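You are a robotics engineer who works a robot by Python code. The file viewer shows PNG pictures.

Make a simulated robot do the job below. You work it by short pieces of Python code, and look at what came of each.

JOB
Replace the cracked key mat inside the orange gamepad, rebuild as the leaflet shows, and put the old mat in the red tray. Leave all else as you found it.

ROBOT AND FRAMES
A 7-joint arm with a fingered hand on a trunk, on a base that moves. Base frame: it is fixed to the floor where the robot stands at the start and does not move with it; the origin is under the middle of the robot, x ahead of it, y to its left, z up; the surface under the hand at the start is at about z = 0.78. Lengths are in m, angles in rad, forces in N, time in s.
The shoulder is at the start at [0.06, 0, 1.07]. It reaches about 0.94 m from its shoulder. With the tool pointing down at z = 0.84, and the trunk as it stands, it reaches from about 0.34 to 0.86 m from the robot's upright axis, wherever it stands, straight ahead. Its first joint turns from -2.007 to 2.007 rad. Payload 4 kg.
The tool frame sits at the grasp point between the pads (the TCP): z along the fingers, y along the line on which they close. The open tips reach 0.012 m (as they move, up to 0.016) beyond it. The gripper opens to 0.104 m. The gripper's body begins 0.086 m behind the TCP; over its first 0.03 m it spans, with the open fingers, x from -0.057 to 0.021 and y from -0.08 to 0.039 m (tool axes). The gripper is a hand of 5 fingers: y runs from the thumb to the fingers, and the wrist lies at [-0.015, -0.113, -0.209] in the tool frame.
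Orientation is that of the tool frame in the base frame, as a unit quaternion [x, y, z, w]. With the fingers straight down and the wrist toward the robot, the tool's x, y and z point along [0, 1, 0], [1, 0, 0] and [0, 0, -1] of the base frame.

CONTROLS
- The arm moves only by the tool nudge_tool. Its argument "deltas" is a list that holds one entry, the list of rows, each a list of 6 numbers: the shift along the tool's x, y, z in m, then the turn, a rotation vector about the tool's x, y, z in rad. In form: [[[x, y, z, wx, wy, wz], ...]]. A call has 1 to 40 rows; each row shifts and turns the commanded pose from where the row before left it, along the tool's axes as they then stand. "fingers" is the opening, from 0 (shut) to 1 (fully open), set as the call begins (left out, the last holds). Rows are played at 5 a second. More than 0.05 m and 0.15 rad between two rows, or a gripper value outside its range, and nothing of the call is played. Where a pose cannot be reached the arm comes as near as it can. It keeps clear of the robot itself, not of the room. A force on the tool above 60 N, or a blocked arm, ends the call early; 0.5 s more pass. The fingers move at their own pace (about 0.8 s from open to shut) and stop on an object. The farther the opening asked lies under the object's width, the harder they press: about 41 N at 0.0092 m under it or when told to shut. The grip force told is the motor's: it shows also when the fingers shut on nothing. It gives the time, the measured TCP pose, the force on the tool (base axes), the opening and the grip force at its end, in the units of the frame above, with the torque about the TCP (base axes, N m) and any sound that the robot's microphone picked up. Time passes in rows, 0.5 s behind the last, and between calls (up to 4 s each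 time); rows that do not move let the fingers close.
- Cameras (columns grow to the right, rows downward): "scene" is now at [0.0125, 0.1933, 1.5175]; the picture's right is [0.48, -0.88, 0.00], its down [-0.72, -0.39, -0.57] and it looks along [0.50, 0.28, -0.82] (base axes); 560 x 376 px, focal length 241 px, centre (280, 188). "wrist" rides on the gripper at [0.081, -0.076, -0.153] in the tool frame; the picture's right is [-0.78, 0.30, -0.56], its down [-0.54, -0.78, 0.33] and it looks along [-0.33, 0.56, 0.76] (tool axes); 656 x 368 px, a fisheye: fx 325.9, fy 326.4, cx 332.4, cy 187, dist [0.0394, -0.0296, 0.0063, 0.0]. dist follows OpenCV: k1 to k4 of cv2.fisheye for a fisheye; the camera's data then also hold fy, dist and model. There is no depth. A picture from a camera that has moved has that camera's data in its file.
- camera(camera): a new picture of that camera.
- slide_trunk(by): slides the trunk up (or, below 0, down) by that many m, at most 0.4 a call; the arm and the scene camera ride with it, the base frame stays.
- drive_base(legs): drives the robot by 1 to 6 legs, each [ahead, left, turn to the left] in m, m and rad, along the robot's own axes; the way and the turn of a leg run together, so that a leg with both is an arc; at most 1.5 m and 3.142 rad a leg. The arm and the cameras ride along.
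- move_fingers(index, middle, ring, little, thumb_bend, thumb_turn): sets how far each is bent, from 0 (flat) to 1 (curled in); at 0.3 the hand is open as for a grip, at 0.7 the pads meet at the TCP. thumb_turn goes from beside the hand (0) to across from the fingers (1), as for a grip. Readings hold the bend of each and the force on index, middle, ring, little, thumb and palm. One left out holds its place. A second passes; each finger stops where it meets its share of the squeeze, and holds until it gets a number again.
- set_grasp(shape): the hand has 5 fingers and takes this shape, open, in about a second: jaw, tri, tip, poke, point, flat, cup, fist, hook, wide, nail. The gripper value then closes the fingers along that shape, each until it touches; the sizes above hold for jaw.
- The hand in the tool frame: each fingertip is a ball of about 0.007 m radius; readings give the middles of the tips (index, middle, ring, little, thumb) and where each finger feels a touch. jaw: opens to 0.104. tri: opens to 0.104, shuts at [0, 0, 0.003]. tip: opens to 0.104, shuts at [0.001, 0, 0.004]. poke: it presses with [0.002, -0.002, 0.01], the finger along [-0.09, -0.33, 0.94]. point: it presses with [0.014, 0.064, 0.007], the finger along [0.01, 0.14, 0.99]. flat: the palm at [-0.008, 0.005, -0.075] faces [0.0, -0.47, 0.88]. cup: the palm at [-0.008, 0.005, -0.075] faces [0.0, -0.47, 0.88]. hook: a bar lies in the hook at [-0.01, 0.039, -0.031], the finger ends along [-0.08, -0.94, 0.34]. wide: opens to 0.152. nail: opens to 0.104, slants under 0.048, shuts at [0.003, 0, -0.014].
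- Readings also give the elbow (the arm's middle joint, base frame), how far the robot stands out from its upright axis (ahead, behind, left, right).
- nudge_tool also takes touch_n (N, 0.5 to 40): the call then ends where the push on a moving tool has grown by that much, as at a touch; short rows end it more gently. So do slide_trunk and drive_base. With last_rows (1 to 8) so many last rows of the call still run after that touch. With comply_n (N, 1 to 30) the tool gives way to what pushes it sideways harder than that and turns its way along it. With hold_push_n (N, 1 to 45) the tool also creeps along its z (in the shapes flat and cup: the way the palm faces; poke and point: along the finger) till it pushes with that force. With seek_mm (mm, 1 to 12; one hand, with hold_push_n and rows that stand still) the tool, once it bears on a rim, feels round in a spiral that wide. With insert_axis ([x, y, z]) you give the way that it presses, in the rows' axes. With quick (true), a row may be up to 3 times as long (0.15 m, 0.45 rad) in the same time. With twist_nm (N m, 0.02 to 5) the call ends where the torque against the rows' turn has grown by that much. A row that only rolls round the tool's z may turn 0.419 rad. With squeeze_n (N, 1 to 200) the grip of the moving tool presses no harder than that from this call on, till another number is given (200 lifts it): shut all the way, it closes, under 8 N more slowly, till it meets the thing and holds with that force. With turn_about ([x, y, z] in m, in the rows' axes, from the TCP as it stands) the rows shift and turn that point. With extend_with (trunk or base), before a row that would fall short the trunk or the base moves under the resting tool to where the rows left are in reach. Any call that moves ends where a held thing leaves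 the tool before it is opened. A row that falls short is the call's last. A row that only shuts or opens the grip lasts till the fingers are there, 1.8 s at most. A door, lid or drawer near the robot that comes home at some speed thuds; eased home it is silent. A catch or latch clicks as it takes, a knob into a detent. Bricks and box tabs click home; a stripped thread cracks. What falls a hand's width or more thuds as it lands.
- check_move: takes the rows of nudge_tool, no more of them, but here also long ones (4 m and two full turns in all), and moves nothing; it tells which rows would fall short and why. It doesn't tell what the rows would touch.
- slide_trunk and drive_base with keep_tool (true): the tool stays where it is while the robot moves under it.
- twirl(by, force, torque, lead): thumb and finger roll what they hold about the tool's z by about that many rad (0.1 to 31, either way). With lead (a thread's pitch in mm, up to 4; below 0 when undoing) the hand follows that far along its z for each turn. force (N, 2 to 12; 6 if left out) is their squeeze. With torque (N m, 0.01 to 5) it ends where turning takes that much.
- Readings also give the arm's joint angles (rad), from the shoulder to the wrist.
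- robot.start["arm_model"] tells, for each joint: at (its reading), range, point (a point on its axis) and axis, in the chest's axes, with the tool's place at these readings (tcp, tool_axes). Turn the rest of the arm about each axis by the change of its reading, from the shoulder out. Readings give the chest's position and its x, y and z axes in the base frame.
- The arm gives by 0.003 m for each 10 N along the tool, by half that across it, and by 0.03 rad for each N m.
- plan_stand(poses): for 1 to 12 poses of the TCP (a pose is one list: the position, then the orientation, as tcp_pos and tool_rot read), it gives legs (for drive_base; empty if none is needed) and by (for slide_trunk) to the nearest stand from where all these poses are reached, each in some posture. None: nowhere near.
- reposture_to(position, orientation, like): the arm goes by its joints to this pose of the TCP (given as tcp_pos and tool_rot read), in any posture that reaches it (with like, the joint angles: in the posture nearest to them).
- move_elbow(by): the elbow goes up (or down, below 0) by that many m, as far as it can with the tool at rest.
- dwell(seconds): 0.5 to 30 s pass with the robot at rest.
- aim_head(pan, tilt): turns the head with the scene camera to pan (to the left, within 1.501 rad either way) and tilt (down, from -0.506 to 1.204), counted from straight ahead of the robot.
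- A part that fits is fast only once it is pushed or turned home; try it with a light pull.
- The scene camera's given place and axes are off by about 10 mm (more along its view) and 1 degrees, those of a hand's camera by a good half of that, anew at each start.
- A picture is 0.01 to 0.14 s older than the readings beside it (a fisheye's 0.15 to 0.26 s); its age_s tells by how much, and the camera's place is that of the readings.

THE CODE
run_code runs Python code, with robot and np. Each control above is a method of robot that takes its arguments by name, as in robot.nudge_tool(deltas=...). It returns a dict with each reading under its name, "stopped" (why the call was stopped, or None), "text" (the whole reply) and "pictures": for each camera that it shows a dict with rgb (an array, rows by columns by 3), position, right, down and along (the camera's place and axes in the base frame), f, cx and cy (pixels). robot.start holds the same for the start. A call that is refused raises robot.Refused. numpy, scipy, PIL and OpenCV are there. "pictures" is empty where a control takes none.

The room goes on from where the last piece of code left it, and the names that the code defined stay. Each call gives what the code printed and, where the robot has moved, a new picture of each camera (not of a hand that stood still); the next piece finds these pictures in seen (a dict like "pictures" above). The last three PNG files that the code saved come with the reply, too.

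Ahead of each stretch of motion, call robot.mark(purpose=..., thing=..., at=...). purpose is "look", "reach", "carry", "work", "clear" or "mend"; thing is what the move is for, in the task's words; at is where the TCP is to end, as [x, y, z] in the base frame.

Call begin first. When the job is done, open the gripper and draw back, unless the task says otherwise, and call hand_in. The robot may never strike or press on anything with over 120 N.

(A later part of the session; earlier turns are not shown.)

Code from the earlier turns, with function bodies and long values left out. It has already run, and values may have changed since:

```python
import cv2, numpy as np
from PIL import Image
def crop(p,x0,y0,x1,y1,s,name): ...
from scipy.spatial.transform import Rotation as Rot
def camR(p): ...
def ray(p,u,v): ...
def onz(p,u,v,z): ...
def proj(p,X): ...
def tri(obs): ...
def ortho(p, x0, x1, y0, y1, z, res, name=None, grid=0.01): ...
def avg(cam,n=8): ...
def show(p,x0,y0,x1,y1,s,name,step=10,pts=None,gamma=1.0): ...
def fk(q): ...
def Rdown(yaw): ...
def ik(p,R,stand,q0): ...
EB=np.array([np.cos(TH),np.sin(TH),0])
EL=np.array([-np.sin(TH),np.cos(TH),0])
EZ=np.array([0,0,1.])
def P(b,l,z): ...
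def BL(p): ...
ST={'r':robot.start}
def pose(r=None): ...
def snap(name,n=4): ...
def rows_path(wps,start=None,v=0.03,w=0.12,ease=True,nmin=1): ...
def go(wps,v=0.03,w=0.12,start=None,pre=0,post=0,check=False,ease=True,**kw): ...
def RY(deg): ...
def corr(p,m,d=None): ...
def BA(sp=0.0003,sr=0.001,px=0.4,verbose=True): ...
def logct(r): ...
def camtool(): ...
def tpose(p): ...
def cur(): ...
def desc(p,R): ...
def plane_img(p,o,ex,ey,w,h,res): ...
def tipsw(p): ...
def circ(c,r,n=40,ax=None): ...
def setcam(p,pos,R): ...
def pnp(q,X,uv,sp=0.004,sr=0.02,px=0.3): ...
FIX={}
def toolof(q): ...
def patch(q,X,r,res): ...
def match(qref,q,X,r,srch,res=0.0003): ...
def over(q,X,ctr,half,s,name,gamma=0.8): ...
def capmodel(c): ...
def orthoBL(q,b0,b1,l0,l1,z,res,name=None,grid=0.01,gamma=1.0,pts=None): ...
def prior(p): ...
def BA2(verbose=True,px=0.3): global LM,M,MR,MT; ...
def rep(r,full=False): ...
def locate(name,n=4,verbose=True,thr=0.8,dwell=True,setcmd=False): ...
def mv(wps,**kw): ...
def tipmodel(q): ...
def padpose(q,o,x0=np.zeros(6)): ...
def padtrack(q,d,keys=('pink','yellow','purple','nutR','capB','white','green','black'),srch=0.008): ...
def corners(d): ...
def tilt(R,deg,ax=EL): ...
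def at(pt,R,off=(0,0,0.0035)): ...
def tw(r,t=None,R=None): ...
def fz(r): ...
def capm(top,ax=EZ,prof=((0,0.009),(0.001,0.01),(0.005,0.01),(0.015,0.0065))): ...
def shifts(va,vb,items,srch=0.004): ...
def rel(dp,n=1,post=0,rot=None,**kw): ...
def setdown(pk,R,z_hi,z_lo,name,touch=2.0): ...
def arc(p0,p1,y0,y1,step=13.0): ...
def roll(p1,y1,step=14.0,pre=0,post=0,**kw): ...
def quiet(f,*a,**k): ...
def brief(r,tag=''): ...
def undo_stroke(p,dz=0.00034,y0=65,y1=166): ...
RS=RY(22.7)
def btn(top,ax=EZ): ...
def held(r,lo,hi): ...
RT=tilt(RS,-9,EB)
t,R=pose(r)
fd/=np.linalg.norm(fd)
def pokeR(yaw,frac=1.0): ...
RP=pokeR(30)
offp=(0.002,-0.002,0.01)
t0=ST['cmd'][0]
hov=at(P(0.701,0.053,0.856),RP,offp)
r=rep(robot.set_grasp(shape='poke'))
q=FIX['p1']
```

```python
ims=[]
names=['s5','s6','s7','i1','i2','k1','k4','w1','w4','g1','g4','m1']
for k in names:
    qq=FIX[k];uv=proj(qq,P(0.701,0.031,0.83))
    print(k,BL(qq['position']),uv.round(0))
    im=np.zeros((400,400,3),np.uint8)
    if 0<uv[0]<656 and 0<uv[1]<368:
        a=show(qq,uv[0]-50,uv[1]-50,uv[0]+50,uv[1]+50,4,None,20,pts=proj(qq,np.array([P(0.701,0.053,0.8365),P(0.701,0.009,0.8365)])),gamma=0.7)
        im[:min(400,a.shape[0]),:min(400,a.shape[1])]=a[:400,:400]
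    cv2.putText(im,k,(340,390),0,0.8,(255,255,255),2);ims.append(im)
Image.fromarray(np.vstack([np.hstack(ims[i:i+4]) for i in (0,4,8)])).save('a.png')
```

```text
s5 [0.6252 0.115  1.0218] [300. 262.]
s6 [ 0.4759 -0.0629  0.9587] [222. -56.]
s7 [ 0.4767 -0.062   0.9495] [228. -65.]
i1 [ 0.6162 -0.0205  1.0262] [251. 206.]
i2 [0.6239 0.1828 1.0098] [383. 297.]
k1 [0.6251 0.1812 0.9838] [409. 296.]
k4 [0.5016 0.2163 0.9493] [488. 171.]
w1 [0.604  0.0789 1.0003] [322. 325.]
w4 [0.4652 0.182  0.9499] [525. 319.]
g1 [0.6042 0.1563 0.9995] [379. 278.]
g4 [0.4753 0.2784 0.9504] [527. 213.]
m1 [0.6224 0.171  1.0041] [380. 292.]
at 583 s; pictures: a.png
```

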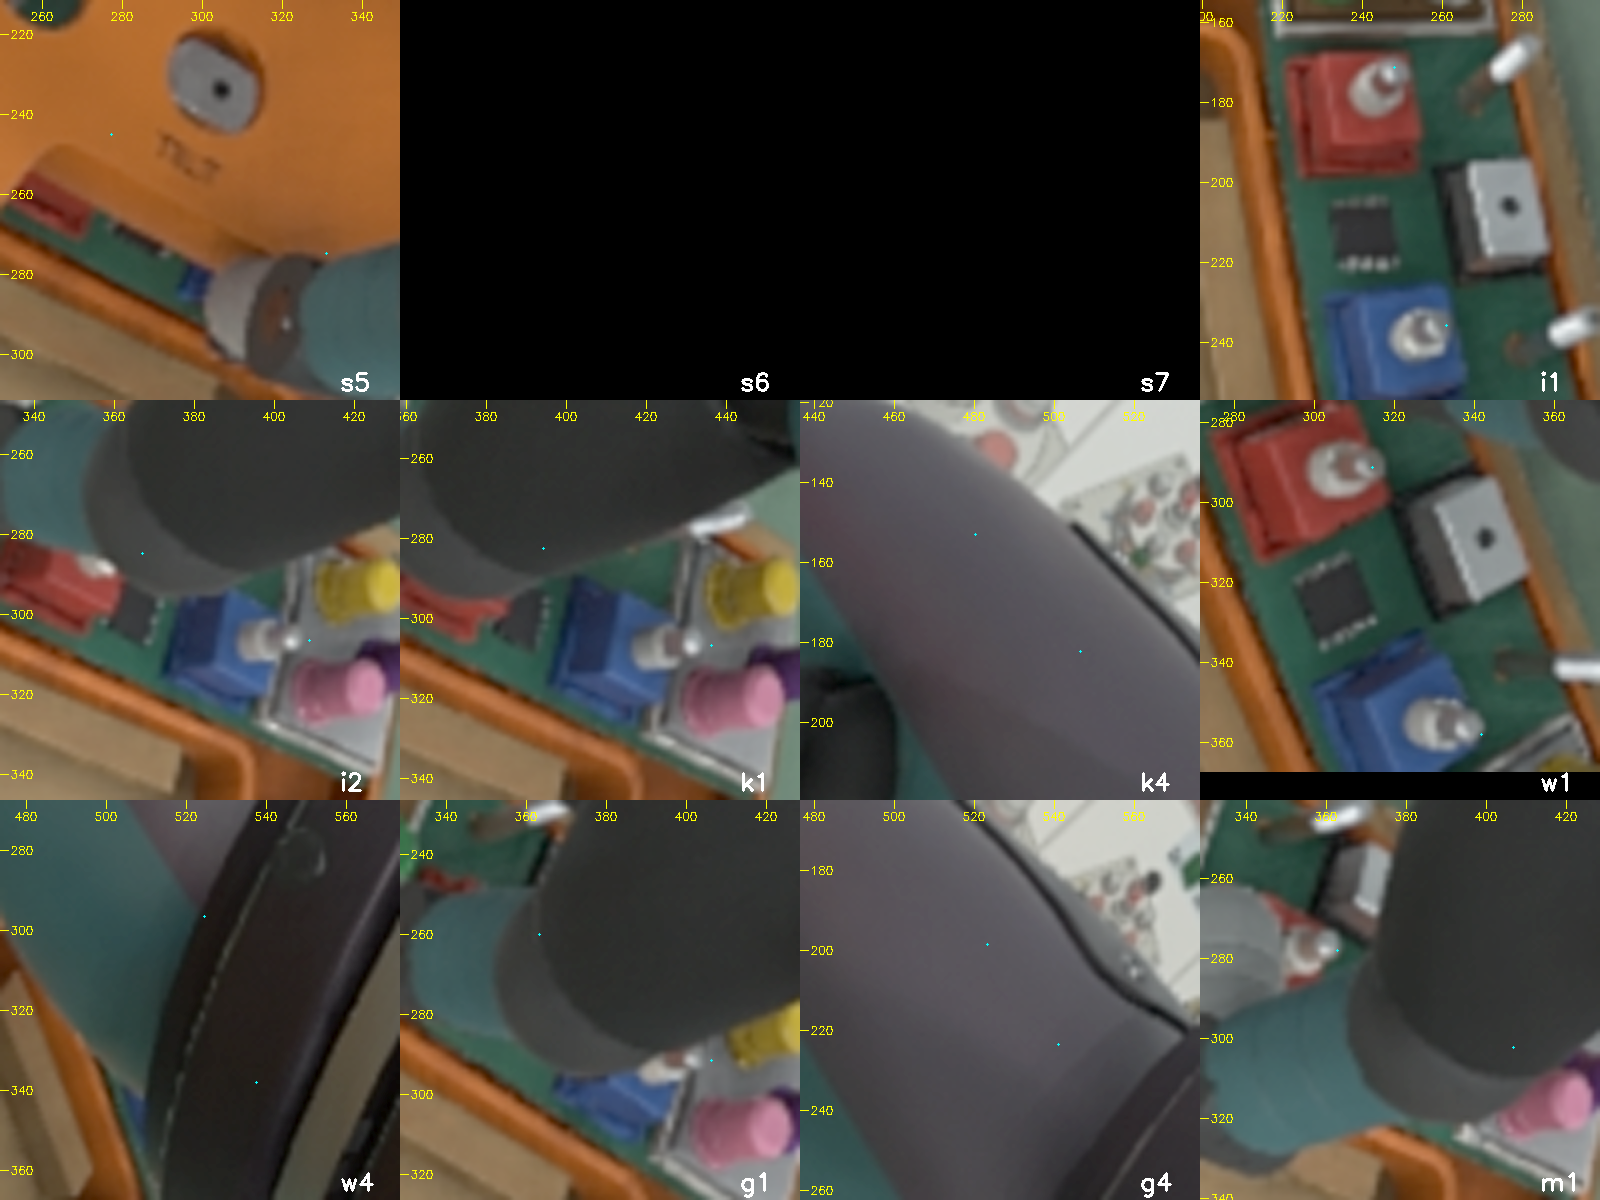

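```python
def org(k):
    uv=proj(FIX[k],P(0.701,0.031,0.83));return np.array([int(uv[0]-50),int(uv[1]-50)])
def pk(k,x,y): u=org(k)+np.array([x,y])/4-0.5;return (FIX[k],u[0],u[1])
A=tri([pk('i1',193,72),pk('w1',164,65),pk('m1',128,146),(FIX['p1'],298.7,259.5)])
B=tri([pk('i1',233,330),pk('i2',294,241),pk('k1',295,246),pk('w1',267,326),(FIX['p1'],348.3,292.5)])
print(A,B)
for X in (A,B):
    X=X[0] if isinstance(X,tuple) else X
    print(BL(X))
```

```text
(array([0.6269, 0.3201, 0.8337]), [array([ 0.03, -0.13]), array([ 0.4 , -0.22]), array([-0.32,  0.17]), array([0.22, 0.29])]) (array([0.6429, 0.2794, 0.8329]), [array([ 0.89, -1.02]), array([-0.35, -0.09]), array([-0.48,  0.02]), array([-0.57,  0.65]), array([0.99, 0.45])])
[0.7019 0.0533 0.8337]
[0.7009 0.0097 0.8329]
at 583 s; pictures: none, as the robot has not moved
```

```python
offb=(0.0017,0.0051,0.0044)
ST['cmd']=ST['fix']
w1=at(P(0.7017,0.0533,0.850),RP,offb);w2=at(P(0.7017,0.0533,0.838),RP,offb)
robot.mark(purpose='reach',thing='red stick module',at=[float(x) for x in at(P(0.7017,0.0533,0.842),RP,offb)[0]])
r=mv([w1],v=0.008)
q=locate('p2');t,R=ST['fix'];print('ball',BL(t+R@np.array(offb)))
over(q,tipmodel(q)+[np.array([A[0],B[0]])],P(0.705,0.04,0.83),60,7,'a.png',0.7)
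```

```text
t 584.4 bl [0.6958 0.049  0.8527] yaw 29.0 zax [0.3145 0.133 ] F [-0.2 -0.4  0.6] T [-0.02 -0.    0.02] gap 0.0 grip 0.0 ff [0.0, 0.0] tips [0.0019, 0.0005, 0.0025] [0.006, -0.0027, -0.0413] stop None
p2 FIX bl [0.6944 0.0504 0.853 ] yaw 29.09 zax(bl) [ 0.3136  0.1332 -0.9402] d [-0.0014  0.0007 -0.0003] vs cmd [-0.0014 -0.0001  0.0007] 
    s1:0.2 m1:0.1 redw:0.2 bear:0.2
ball [0.7003 0.0532 0.8507]
at 585 s; pictures: scene, wrist, a.png
```

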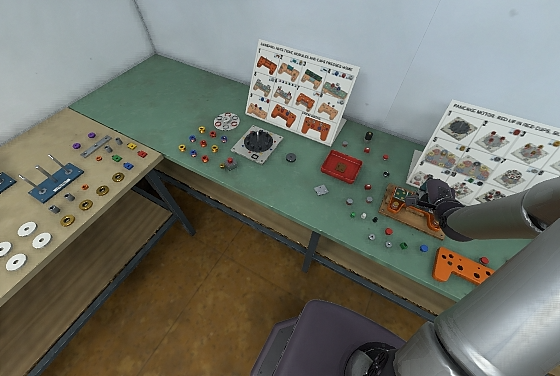

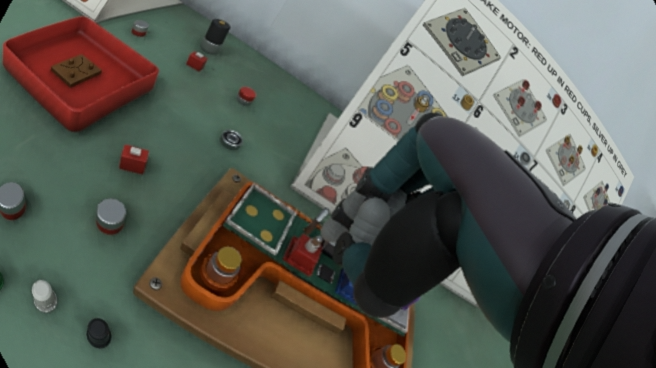

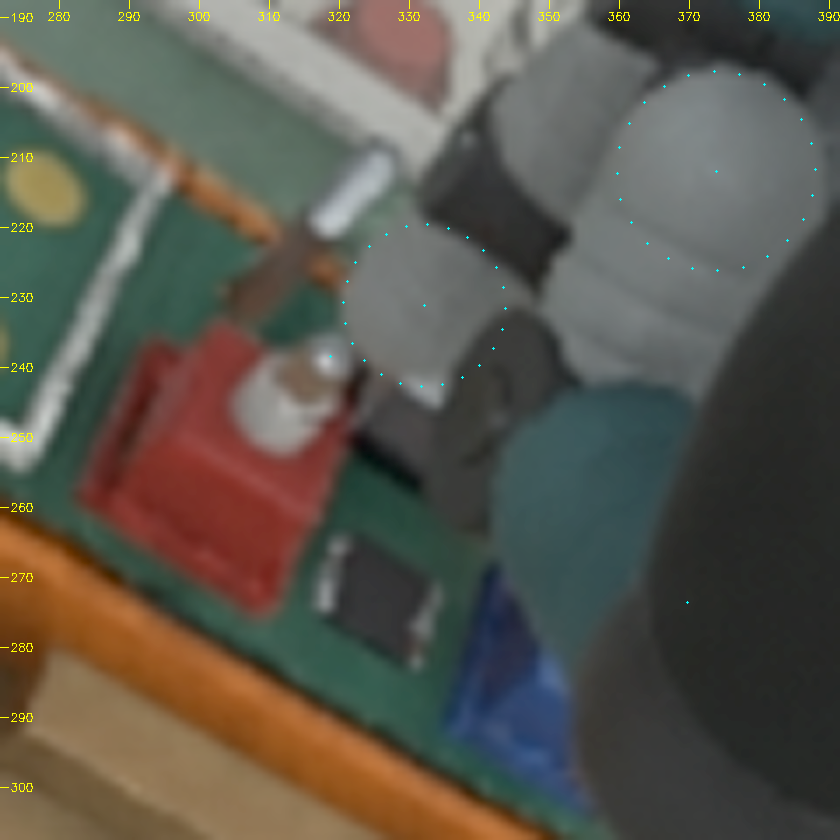

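```python
print(ST['r']['text']);print(q['tips']);tw(ST['r'],*ST['fix'])
```

```text
time: 584.9
tcp_pos: [0.6228, 0.3138, 0.8527]
tool_rot: [0.493, 0.853, 0.168, 0.043]
wrist_force: [0.8, 0.4, 0.7]
mean force: [-0.52, 0.14, -0.47]
wrist_torque: [0.02, -0.04, 0.01]
finger_gap: 0.0
grip_force: 0.1
shape: poke
bend: [0.71, 0.93, 0.95, 0.96, 1.0, 1.0]
finger forces: [0.0, 0.0, 0.0, 0.1, 0.0, 0.1]
fingertips: [[0.0019, 0.0005, 0.0025], [-0.0091, -0.0045, -0.0467], [-0.0249, -0.0067, -0.0553], [-0.037, -0.0081, -0.061], [0.006, -0.0027, -0.0413]]
joint angles: [0.258, 0.717, 0.131, 2.018, -0.483, -0.576, 0.243]
elbow: [0.3556, 0.1355, 1.332]
trunk travel left (down, up): [-0.647, 0.343]
robot x, y, heading: [0.0703, 0.0859, 0.392]
stands out: [0.631, 0.276, 0.276, 0.276]
chest position: [0.0726, 0.0848, 1.0678]
chest axes: [[0.9242, 0.382, -0.0015], [-0.382, 0.9242, -0.0004], [0.0013, 0.0009, 1.0]]
head pan, tilt: [0.501, 0.956]
[[ 0.0019  0.0005  0.0025]
 [-0.0091 -0.0045 -0.0467]
 [-0.0249 -0.0067 -0.0553]
 [-0.037  -0.0081 -0.061 ]
 [ 0.006  -0.0027 -0.0413]]
bend [0.71, 0.93, 0.95, 0.96, 1.0, 1.0] ff [0.0, 0.0, 0.0, 0.1, 0.0, 0.1] F [0.8, 0.4, 0.7]
[[0.6954 0.0527 0.851 ]
 [0.6768 0.0348 0.8946]
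 [0.6743 0.0178 0.9005]
 [0.6729 0.005  0.9043]
 [0.6781 0.0505 0.8915]]
at 585 s; pictures: none, as the robot has not moved
```

```python
offb=(0.0019,0.0005,0.0025)
ST['cmd']=ST['fix']
w1=at(P(0.7017,0.0533,0.8455),RP,offb);w2=at(P(0.7017,0.0533,0.838),RP,offb)
r=mv([w1,w2],v=0.0015,ease=False,touch_n=2.5)
q=locate('p3',setcmd=True);t,R=ST['fix'];print('ball',BL(t+R@np.array(ST['r']['fingertips'][0])),fz(ST['r']))
def touches(r=None,tR=None):
    import re
    r=r or ST['r'];t,R=tR or ST['fix']
    m=re.search(r'touch: (.*)',r['text'])
    if m:
        for p_ in re.findall(r'\[(-?[\d.]+), (-?[\d.]+), (-?[\d.]+)\]',m.group(1)): print('  touch',p_,BL(t+R@np.array(p_,float)))
touches()
over(q,tipmodel(q)+[np.array([A[0],B[0]])],P(0.705,0.04,0.83),60,7,'a.png',0.7)
```

```text
t 587.8 bl [0.7025 0.0507 0.843 ] yaw 29.3 zax [0.3178 0.1262] F [ 0.3  0.2 -0.1] T [0.   0.01 0.01] gap 0.0 grip 0.1 ff [0.3, 0.0] tips [0.0018, -0.001, 0.0034] [0.006, -0.0027, -0.0413] stop stopped in row 11: the force on the tool changed by as much as was asked; the commanded pose now lies on the row's line, as far along as the tool got
    touch: [[0.0015, -0.004, 0.0094], -, -, -, -]
    heard: snap
    stopped in row 11: the force on the tool changed by as much as was asked; the commanded pose now lies on the row's line, as far along as the tool got
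p3 FIX bl [0.7011 0.0508 0.8428] yaw 29.29 zax(bl) [ 0.3173  0.1263 -0.9399] d [-0.0004  0.0001  0.0001] vs cmd [ 0.0004 -0.0002  0.0028] 
    s1:0.1 m1:0.1 redw:0.1
ball [0.7021 0.0526 0.84  ] [ 0.1937 -0.081   0.43  ]
  touch ('0.002', '-0.002', '0.009') [0.7018 0.0537 0.8338]
at 588 s; pictures: scene, wrist, a.png
```

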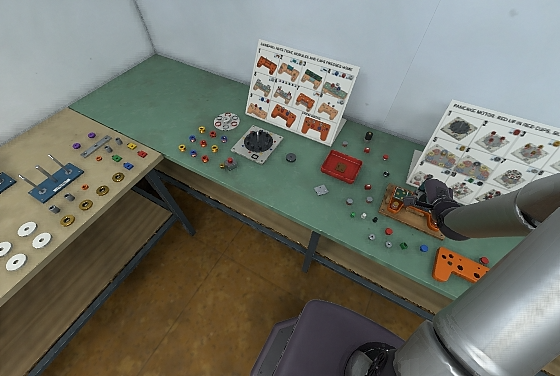

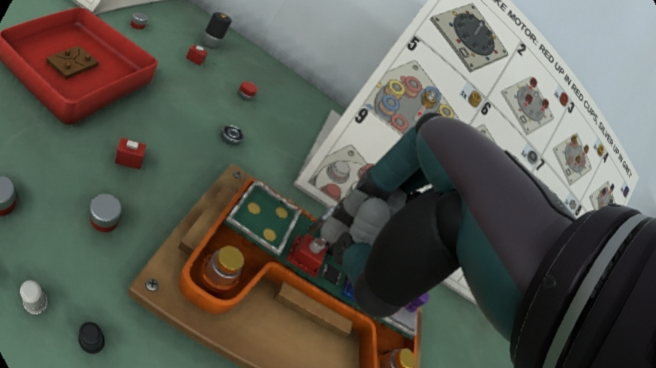

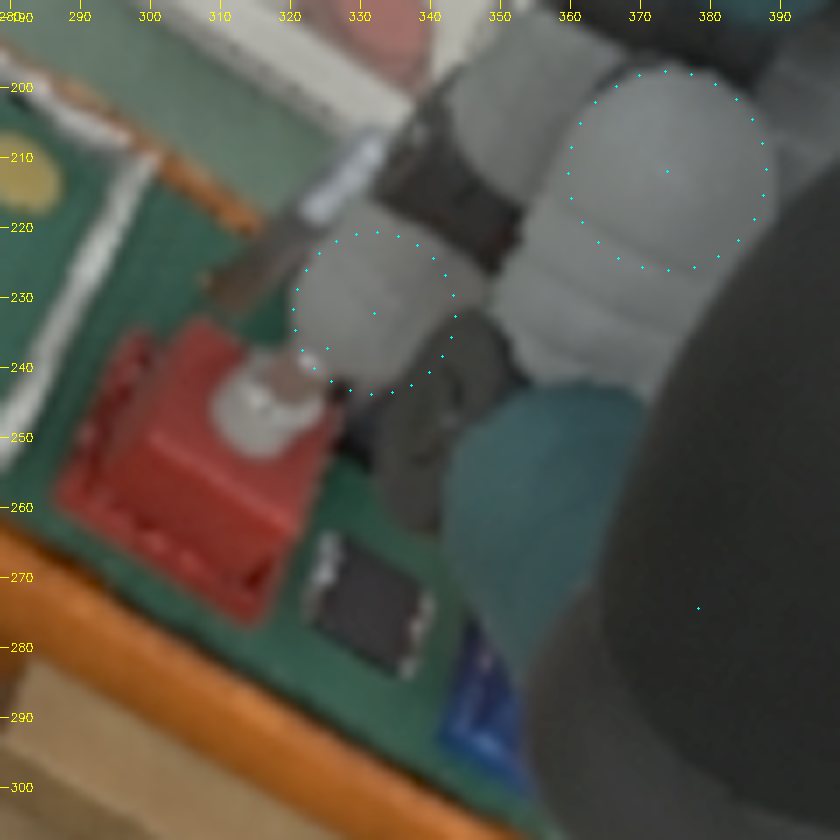

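```python
robot.mark(purpose='work',thing='red stick module',at=[float(x) for x in ST['cmd'][0]-0.002*EZ])
r=rel(-0.003*EZ,n=3,touch_n=6)
q=locate('p4',setcmd=True);t,R=ST['fix'];print('ball',BL(t+R@np.array(ST['r']['fingertips'][0])),fz(ST['r']));touches()
over(q,tipmodel(q)+[np.array([A[0],B[0]])],P(0.705,0.04,0.83),60,7,'a.png',0.7)
offb=tuple(ST['r']['fingertips'][0])
hb=at(P(0.7009,0.0097,0.8465),RP,offb)
robot.mark(purpose='reach',thing='blue stick module',at=[float(x) for x in hb[0]])
r=mv([(t+0.009*EZ,RP),(hb[0]+0.004*EZ+0.008*EL,RP),hb],v=0.012)
q=locate('p5',setcmd=True);t,R=ST['fix'];print('ball',BL(t+R@np.array(ST['r']['fingertips'][0])),fz(ST['r']));touches()
over(q,tipmodel(q)+[np.array([A[0],B[0]])],P(0.705,0.025,0.83),60,7,'b.png',0.7)
```

```text
t 589.5 bl [0.7031 0.0494 0.8417] yaw 29.3 zax [0.3192 0.1273] F [-1.2 -0.6  3.5] T [0.01 0.03 0.04] gap 0.0 grip 0.0 ff [3.7, 0.0] tips [0.0014, 0.0002, 0.0032] [0.0068, -0.004, -0.0402] stop None
    touch: [[0.0024, -0.0006, 0.008], -, -, -, -]
p4 FIX bl [0.701  0.051  0.8413] yaw 29.28 zax(bl) [ 0.3183  0.1279 -0.9393] d [-0.0019  0.001  -0.0003] vs cmd [-0.0001  0.0002  0.0015] 
    s1:0.1 m1:0.1 redw:0.0 bear:0.1
ball [0.702  0.0528 0.8385] [-0.7463 -0.0997  3.62  ]
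  touch ('0.0016', '-0.0023', '0.008') [0.7012 0.0534 0.8332]
t 591.4 bl [0.6996 0.0066 0.8467] yaw 28.8 zax [0.3145 0.1295] F [-0.  -0.1  0.9] T [ 0.01 -0.    0.01] gap 0.0 grip 0.1 ff [0.0, 0.0] tips [0.0015, 0.0006, 0.0035] [0.0068, -0.004, -0.0402] stop None
p5 FIX bl [0.6998 0.0076 0.8474] yaw 28.75 zax(bl) [ 0.3153  0.1294 -0.9401] d [-0.0004  0.0005  0.0002] vs cmd [-0.0001 -0.0003 -0.0019] 
    s1:0.2 m1:0.4 redw:0.3 bear:0.1
ball [0.7012 0.0096 0.8444] [-0.0245  0.097  -0.33  ]
at 592 s; pictures: scene, wrist, a.png, b.png
```

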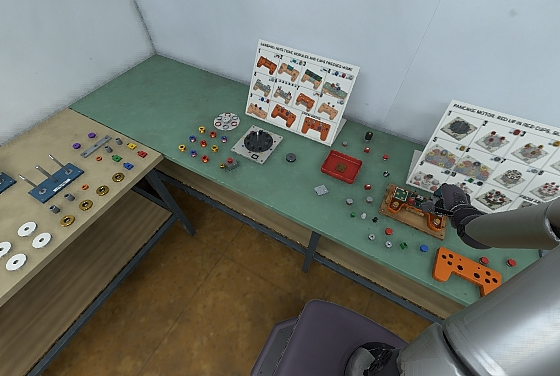

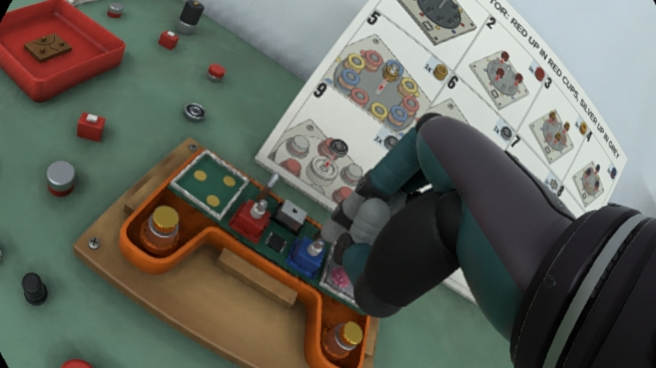

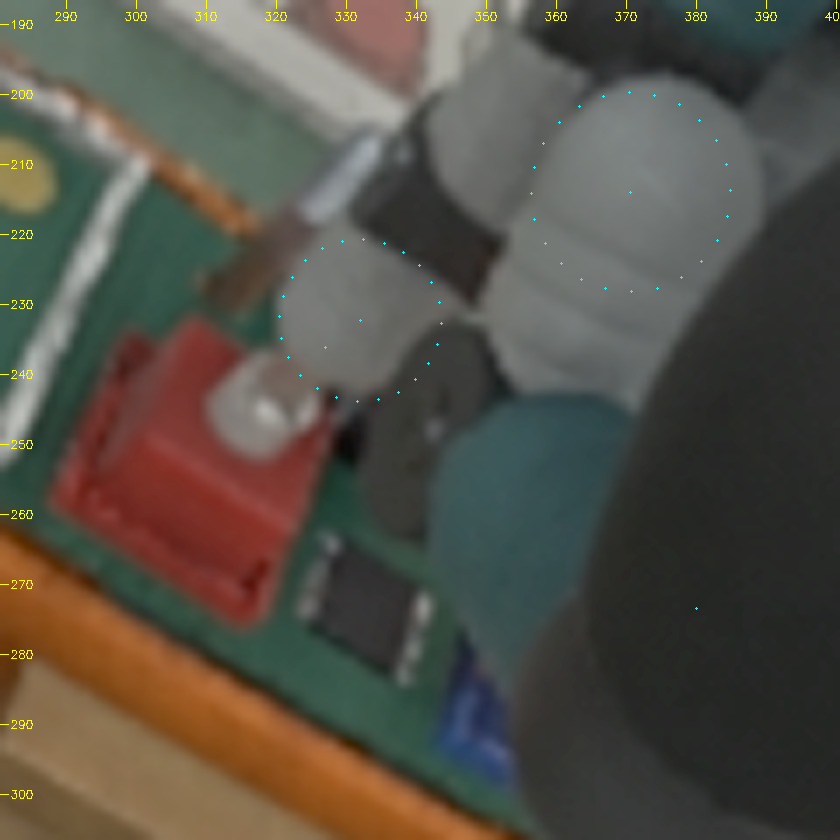

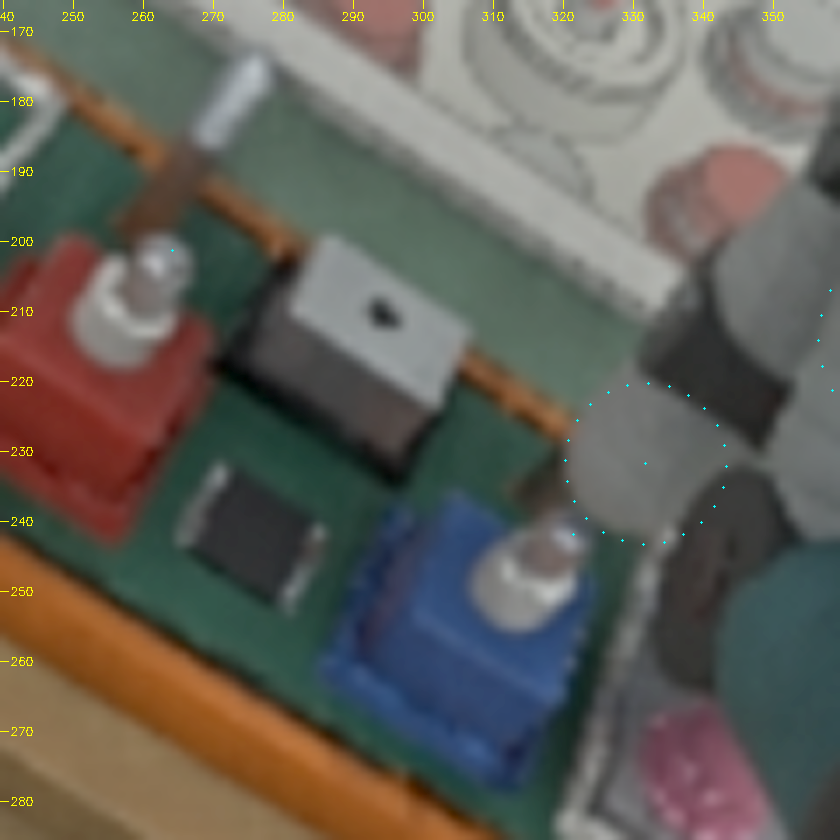

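```python
w2=at(P(0.7010,0.0097,0.8345),RP,offb)
robot.mark(purpose='work',thing='blue stick module',at=[float(x) for x in at(P(0.7010,0.0097,0.838),RP,offb)[0]])
r=mv([w2],v=0.0015,ease=False,touch_n=6)
q=locate('p6',setcmd=True);t,R=ST['fix'];print('ball',BL(t+R@np.array(ST['r']['fingertips'][0])),fz(ST['r']));touches()
over(q,tipmodel(q)+[np.array([A[0],B[0]])],P(0.705,0.025,0.83),60,7,'b.png',0.7)
```

```text
t 594.1 bl [0.7025 0.0064 0.8421] yaw 29.1 zax [0.3169 0.1301] F [ 0.2 -0.1  1.6] T [ 0.01 -0.    0.  ] gap 0.0 grip 0.0 ff [1.7, 0.0] tips [0.003, -0.0008, 0.003] [0.0068, -0.004, -0.0402] stop stopped in row 7: the force on the tool changed by as much as was asked; the commanded pose now lies on the row's line, as far along as the tool got
    touch: [[0.0022, -0.0029, 0.008], -, -, -, -]
    stopped in row 7: the force on the tool changed by as much as was asked; the commanded pose now lies on the row's line, as far along as the tool got
p6 FIX bl [0.701  0.0083 0.842 ] yaw 29.17 zax(bl) [ 0.3161  0.1304 -0.9397] d [-0.0006  0.0005 -0.0005] vs cmd [0.001  0.0004 0.0047] 
    s1:0.3 s3:1.0 m1:0.5 redw:0.1 bear:0.1
ball [0.7021 0.0108 0.84  ] [0.6317 0.1368 1.94  ]
  touch ('0.0019', '-0.0027', '0.0082') [0.7008 0.011  0.8336]
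at 595 s; pictures: scene, wrist, b.png
```

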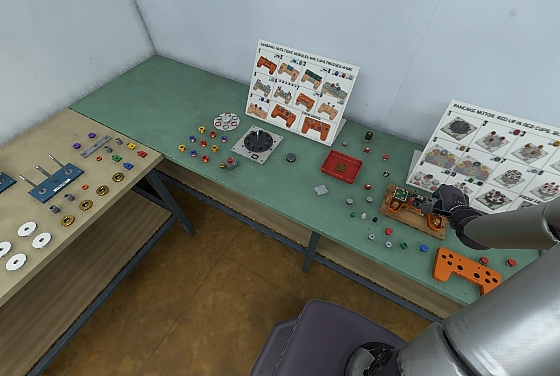

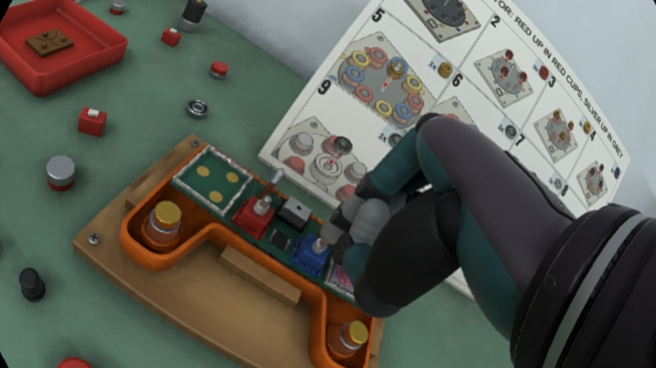

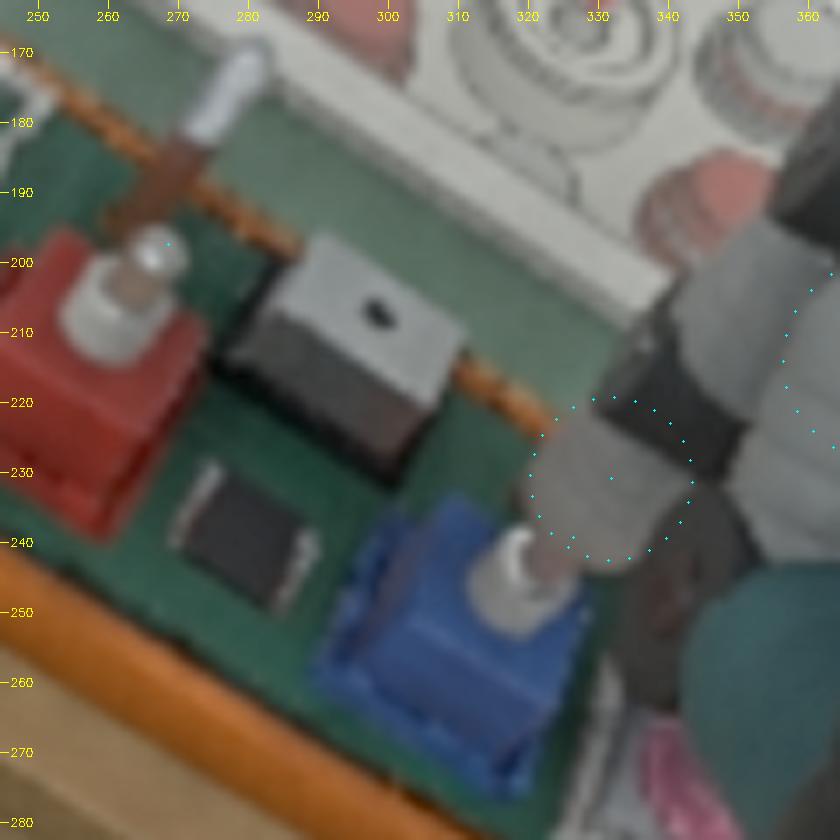

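```python
r=rel(-0.006*EZ,n=6,touch_n=10)
q=locate('p7',setcmd=True);t,R=ST['fix'];print('ball',BL(t+R@np.array(ST['r']['fingertips'][0])),fz(ST['r']));touches()
print([l for l in ST['r']['text'].split('\n') if 'heard' in l])
over(q,tipmodel(q)+[np.array([A[0],B[0]])],P(0.705,0.025,0.83),60,7,'b.png',0.7)
```

```text
t 596.4 bl [0.7026 0.0068 0.836 ] yaw 29.1 zax [0.3154 0.129 ] F [1.4 0.9 0.5] T [-0.01 -0.02  0.04] gap 0.0 grip 0.0 ff [1.4, 0.0] tips [0.0021, 0.0048, 0.0036] [0.0068, -0.004, -0.0402] stop None
    touch: [[0.0008, -0.0002, 0.0034], -, -, -, -]
p7 FIX bl [0.7012 0.0081 0.8359] yaw 29.20 zax(bl) [ 0.3171  0.132  -0.9391] d [-0.0011  0.0016 -0.0005] vs cmd [ 0.0002 -0.0002 -0.0001] 
    s1:0.2 m1:0.5 redw:0.2 bear:0.3
ball [0.7045 0.0113 0.833 ] [1.5954 0.0047 1.06  ]
  touch ('0.0015', '-0.0017', '0.0033') [0.7004 0.0098 0.8324]
[]
at 597 s; pictures: scene, wrist, b.png
```

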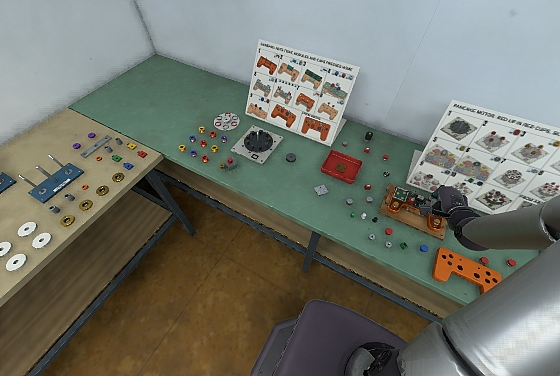

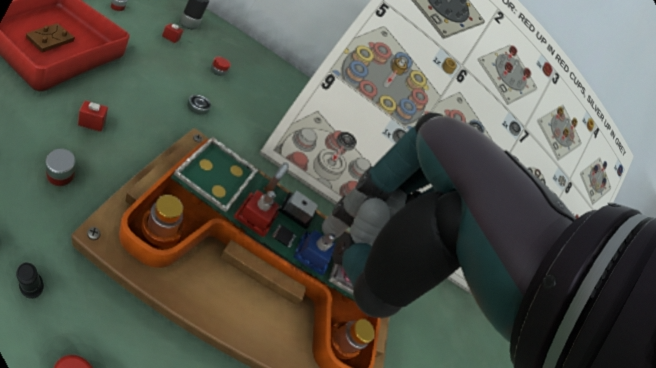

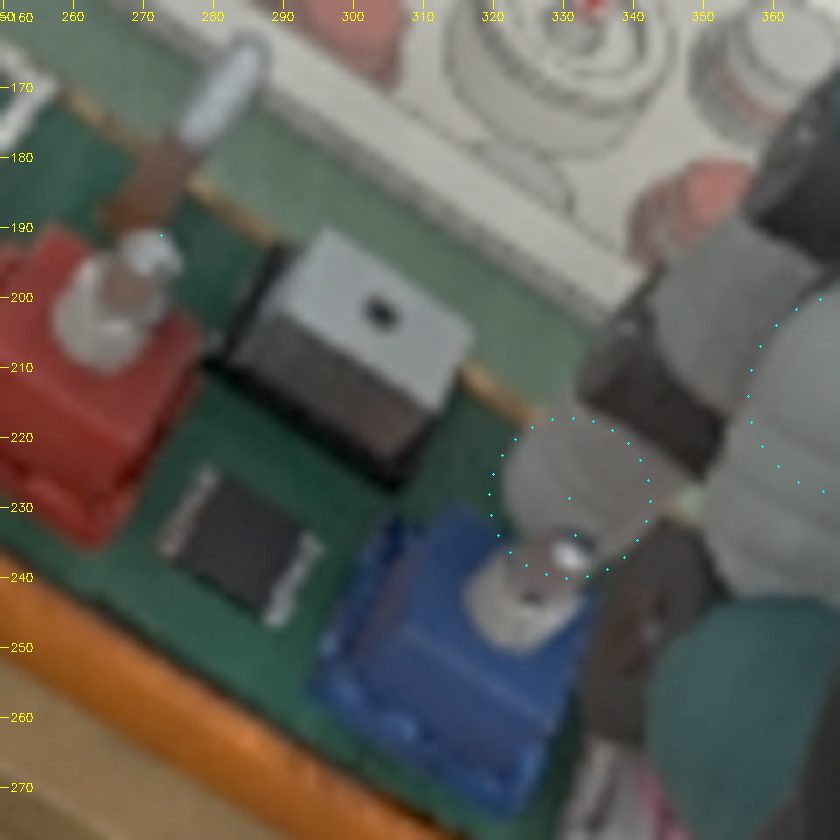

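```python
ims=[]
for k in ('p1','p5','p6','p7'):
    im=orthoBL(FIX[k],0.676,0.716,-0.006,0.072,0.8225,0.0001,None,0.005,0.6)
    cv2.putText(im,k,(380,30+20),0,0.8,(255,255,255),2);ims.append(im[:400,:780])
Image.fromarray(np.vstack([np.hstack(ims[:2]),np.hstack(ims[2:])])).save('a.png')
```

```text
at 597 s; pictures: a.png
```

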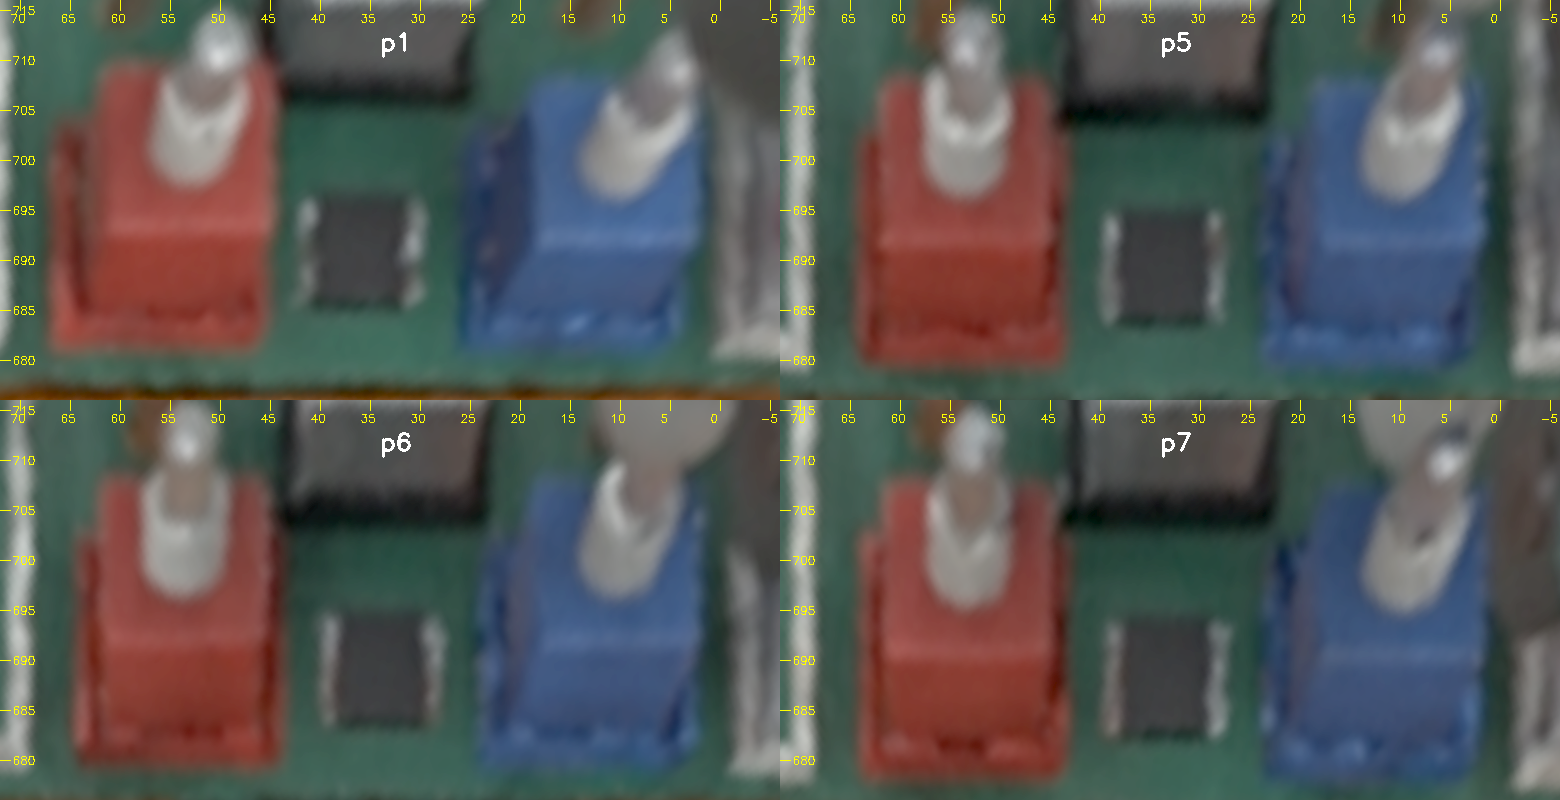

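```python
offb=(0.002,0.0,0.003)
hb=at(P(0.6997,0.0095,0.8445),RP,offb)
robot.mark(purpose='mend',thing='blue stick module',at=[float(x) for x in hb[0]])
t=ST['cmd'][0]
r=mv([(t+0.007*EZ+0.001*EB,RP),hb],v=0.005)
q=locate('p8',setcmd=True);t,R=ST['fix'];print(ST['r']['fingertips'][0],'ball',BL(t+R@np.array(ST['r']['fingertips'][0])),fz(ST['r']));touches()
ims=[]
for k in ('p5','p8','i1','w1'):
    im=orthoBL(FIX[k],0.676,0.716,-0.006,0.072,0.8225,0.0001,None,0.005,0.6)
    cv2.putText(im,k,(380,30+20),0,0.8,(255,255,255),2);ims.append(im[:400,:780])
Image.fromarray(np.vstack([np.hstack(ims[:2]),np.hstack(ims[2:])])).save('a.png')
over(q,tipmodel(q)+[np.array([A[0],B[0]])],P(0.705,0.025,0.83),60,7,'b.png',0.7)
```

```text
t 598.1 bl [0.6993 0.0052 0.8474] yaw 29.1 zax [0.3154 0.129 ] F [-0.1  0.2  0.1] T [ 0.01 -0.   -0.02] gap 0.0 grip 0.0 ff [0.0, 0.0] tips [0.0023, -0.0019, 0.0017] [0.0068, -0.004, -0.0402] stop None
    heard: pop
p8 FIX bl [0.6983 0.007  0.8466] yaw 29.21 zax(bl) [ 0.3155  0.1305 -0.9399] d [-0.0003  0.0009 -0.0006] vs cmd [-0.0007 -0.0001 -0.0006] 
    s1:0.2 m1:0.5 redw:0.1 bear:0.4
[0.0033, 0.0007, 0.0029] ball [0.6994 0.0107 0.8444] [-0.4507  0.0368  0.02  ]
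at 599 s; pictures: scene, wrist, a.png, b.png
```

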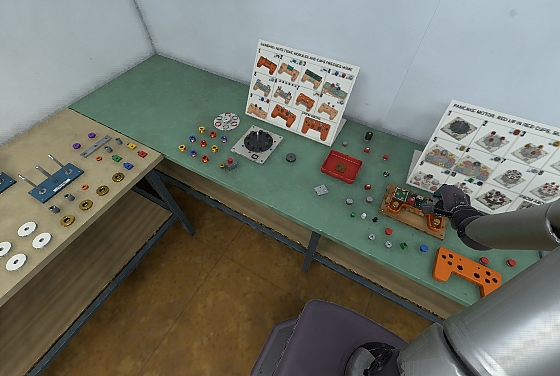

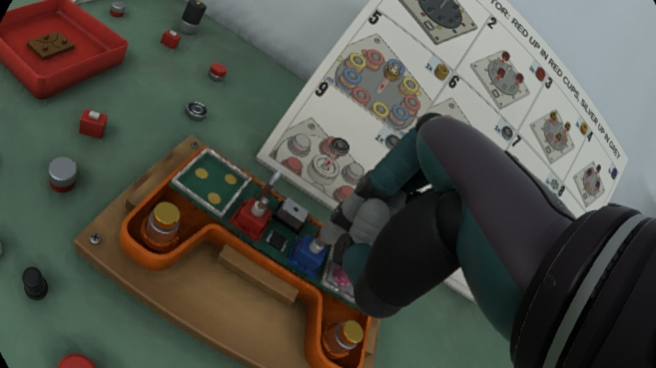

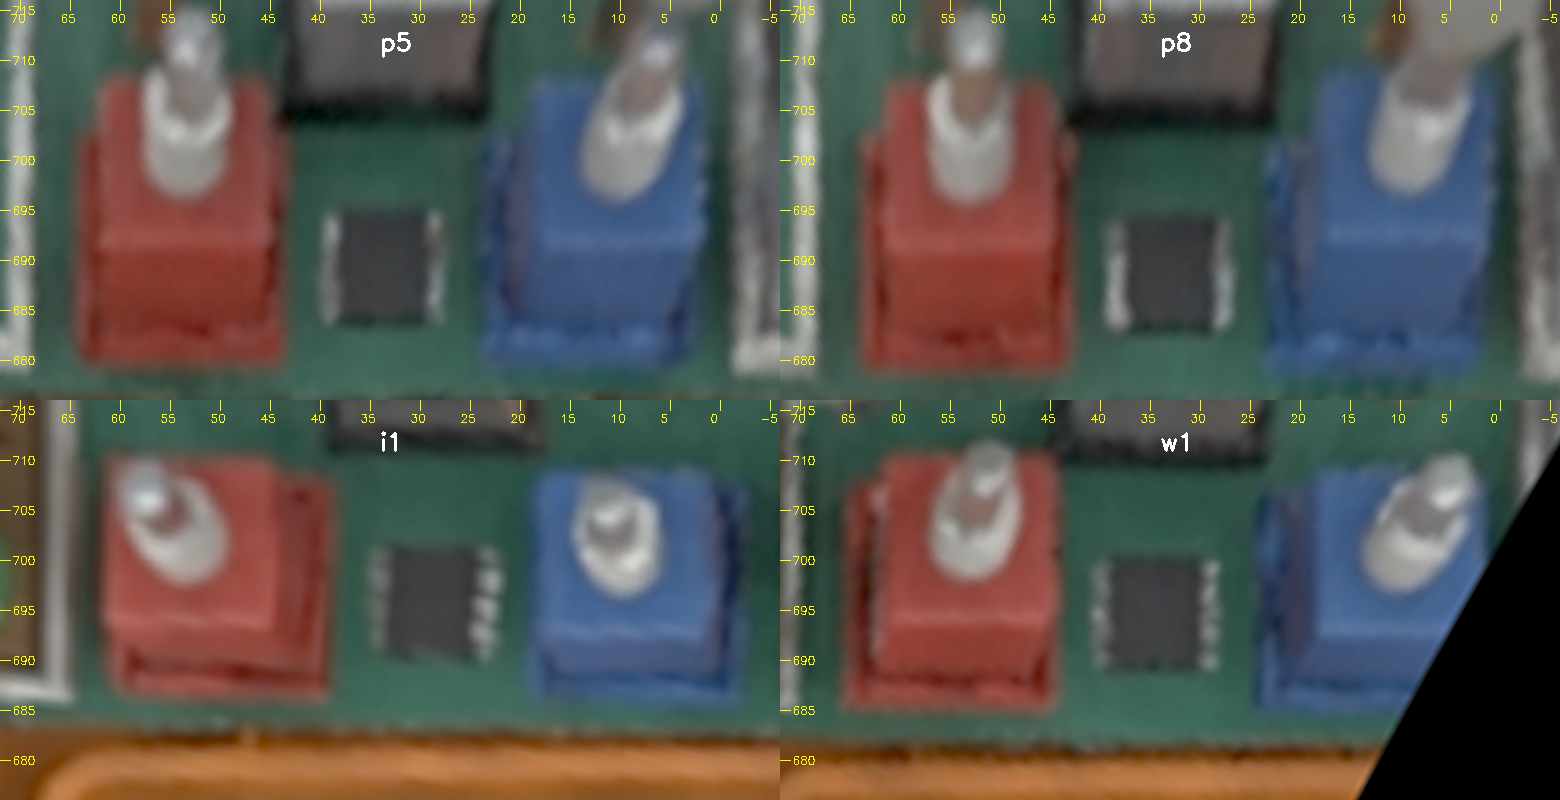

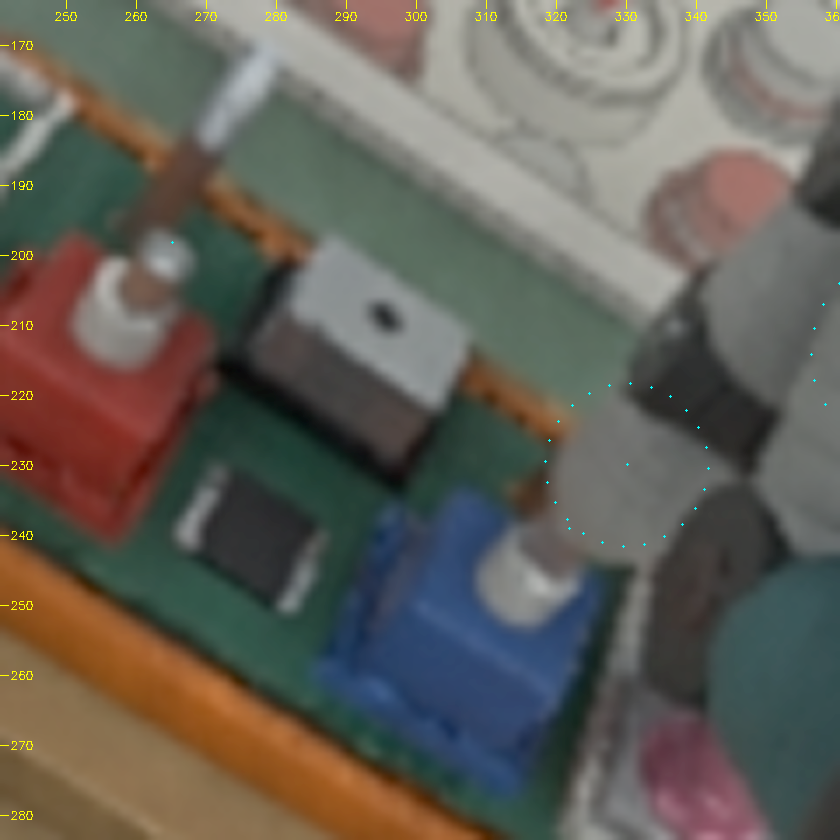

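```python
w1=at(P(0.7005,0.0098,0.8425),RP,offb);w2=at(P(0.7005,0.0098,0.8375),RP,offb)
robot.mark(purpose='mend',thing='blue stick module',at=[float(x) for x in at(P(0.7005,0.0098,0.839),RP,offb)[0]])
r=mv([w1,w2],v=0.0012,ease=False,touch_n=4)
q=locate('p9',setcmd=True);t,R=ST['fix'];print(ST['r']['fingertips'][0],'ball',BL(t+R@np.array(ST['r']['fingertips'][0])),fz(ST['r']));touches()
print([l for l in ST['r']['text'].split('\n') if 'heard' in l])
ims=[]
for k in ('p5','p9'):
    im=orthoBL(FIX[k],0.676,0.716,-0.006,0.072,0.8225,0.0001,None,0.005,0.6)
    cv2.putText(im,k,(380,30+20),0,0.8,(255,255,255),2);ims.append(im[:400,:780])
Image.fromarray(np.vstack(ims)).save('a.png')
```

```text
t 600.2 bl [0.7014 0.0056 0.8423] yaw 28.7 zax [0.3186 0.1274] F [-0.8  0.6  2.8] T [ 0.01  0.02 -0.03] gap 0.0 grip 0.0 ff [3.1, 0.0] tips [0.0016, -0.0001, 0.0031] [0.0068, -0.004, -0.0402] stop None
    touch: [[0.0025, -0.0026, 0.0076], -, -, -, -]
    heard: snap
p9 FIX bl [0.6999 0.0074 0.8416] yaw 28.67 zax(bl) [ 0.3182  0.1282 -0.9393] d [-0.001   0.0004 -0.0001] vs cmd [ 0.0001 -0.      0.0015] 
    s1:0.3 m1:0.2 redw:0.2 bear:0.1
[0.0016, -0.0001, 0.0031] ball [0.7006 0.0094 0.8388] [-0.3444 -0.4087  2.94  ]
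  touch ('0.0019', '-0.0019', '0.0086') [0.7006 0.0102 0.8331]
[]
at 601 s; pictures: scene, wrist, a.png
```

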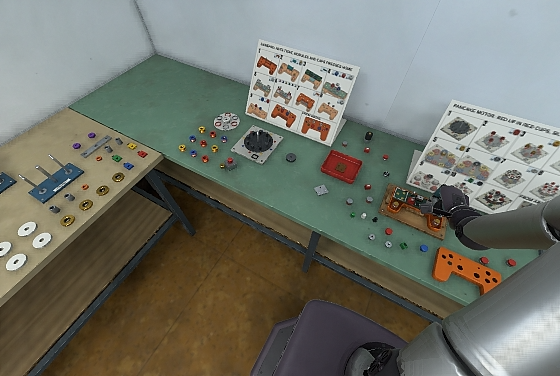

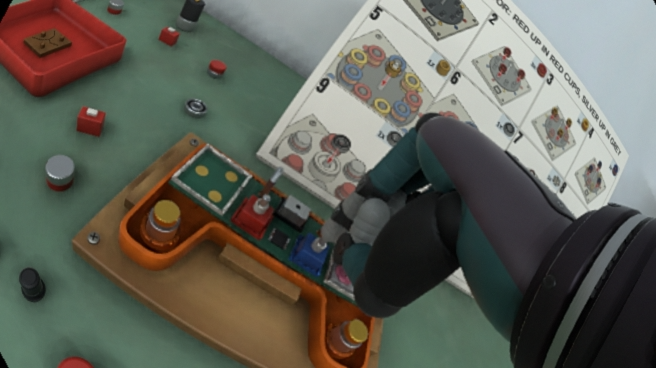

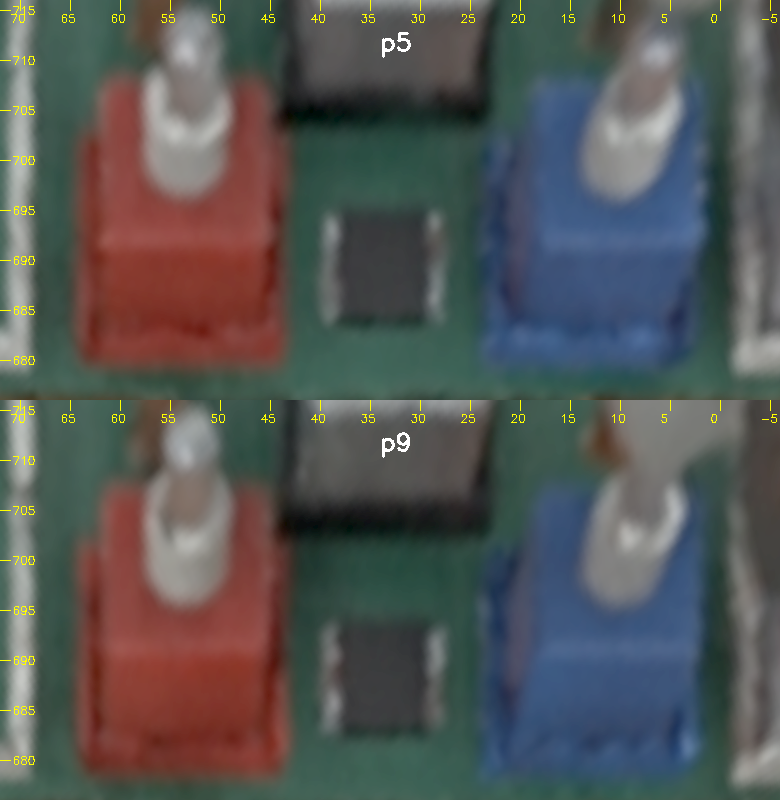

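```python
t=ST['cmd'][0];RN=RY(39.7)
robot.mark(purpose='clear',thing='blue stick module',at=[float(x) for x in t+0.02*EZ])
hv=P(0.609,0.337,0.835)
robot.mark(purpose='reach',thing='new key mat',at=[float(x) for x in hv])
r=mv([(t+0.012*EZ,RP),(t+0.028*EZ+0.004*EL,RP),(P(0.68,0.10,0.878),pokeR(33,0.6)),(P(0.615,0.31,0.85),RN),(hv,RN)],v=0.025)
r=rep(robot.set_grasp(shape='nail'))
q=locate('nm1')
orthoBL(q,0.575,0.655,0.297,0.377,0.7835,0.0001,'a.png',0.005,0.9)
```

```text
t 604.6 bl [0.6091 0.3367 0.8352] yaw 39.7 zax [-0.004   0.0044] F [-0.  -0.3 -0.3] T [ 0.03 -0.   -0.01] gap 0.0 grip 0.1 ff [0.0, 0.1] tips [0.0035, 0.0002, 0.0027] [0.0068, -0.004, -0.0402] stop None
t 605.5 bl [0.6088 0.3366 0.8351] yaw 39.8 zax [-0.004   0.0044] F [ 1.3 -0.2  0.3] T [-0.01  0.02  0.03] gap 0.0955 grip 0.0 ff [0.1, 0.0] tips [0.0001, 0.054, 0.0048] [-0.0001, -0.0561, 0.0034] stop None
nm1 FIX bl [0.6078 0.3358 0.8346] yaw 39.77 zax(bl) [-0.0053  0.0041 -1.    ] d [-0.0005 -0.0014  0.0002] vs cmd [-0.0012 -0.0012 -0.0004] 
    m1:0.2 m2:0.3 redw:0.3 mc1:0.2 mc2:0.1 mc3:0.3 mc4:1.3
at 606 s; pictures: scene, wrist, a.png
```

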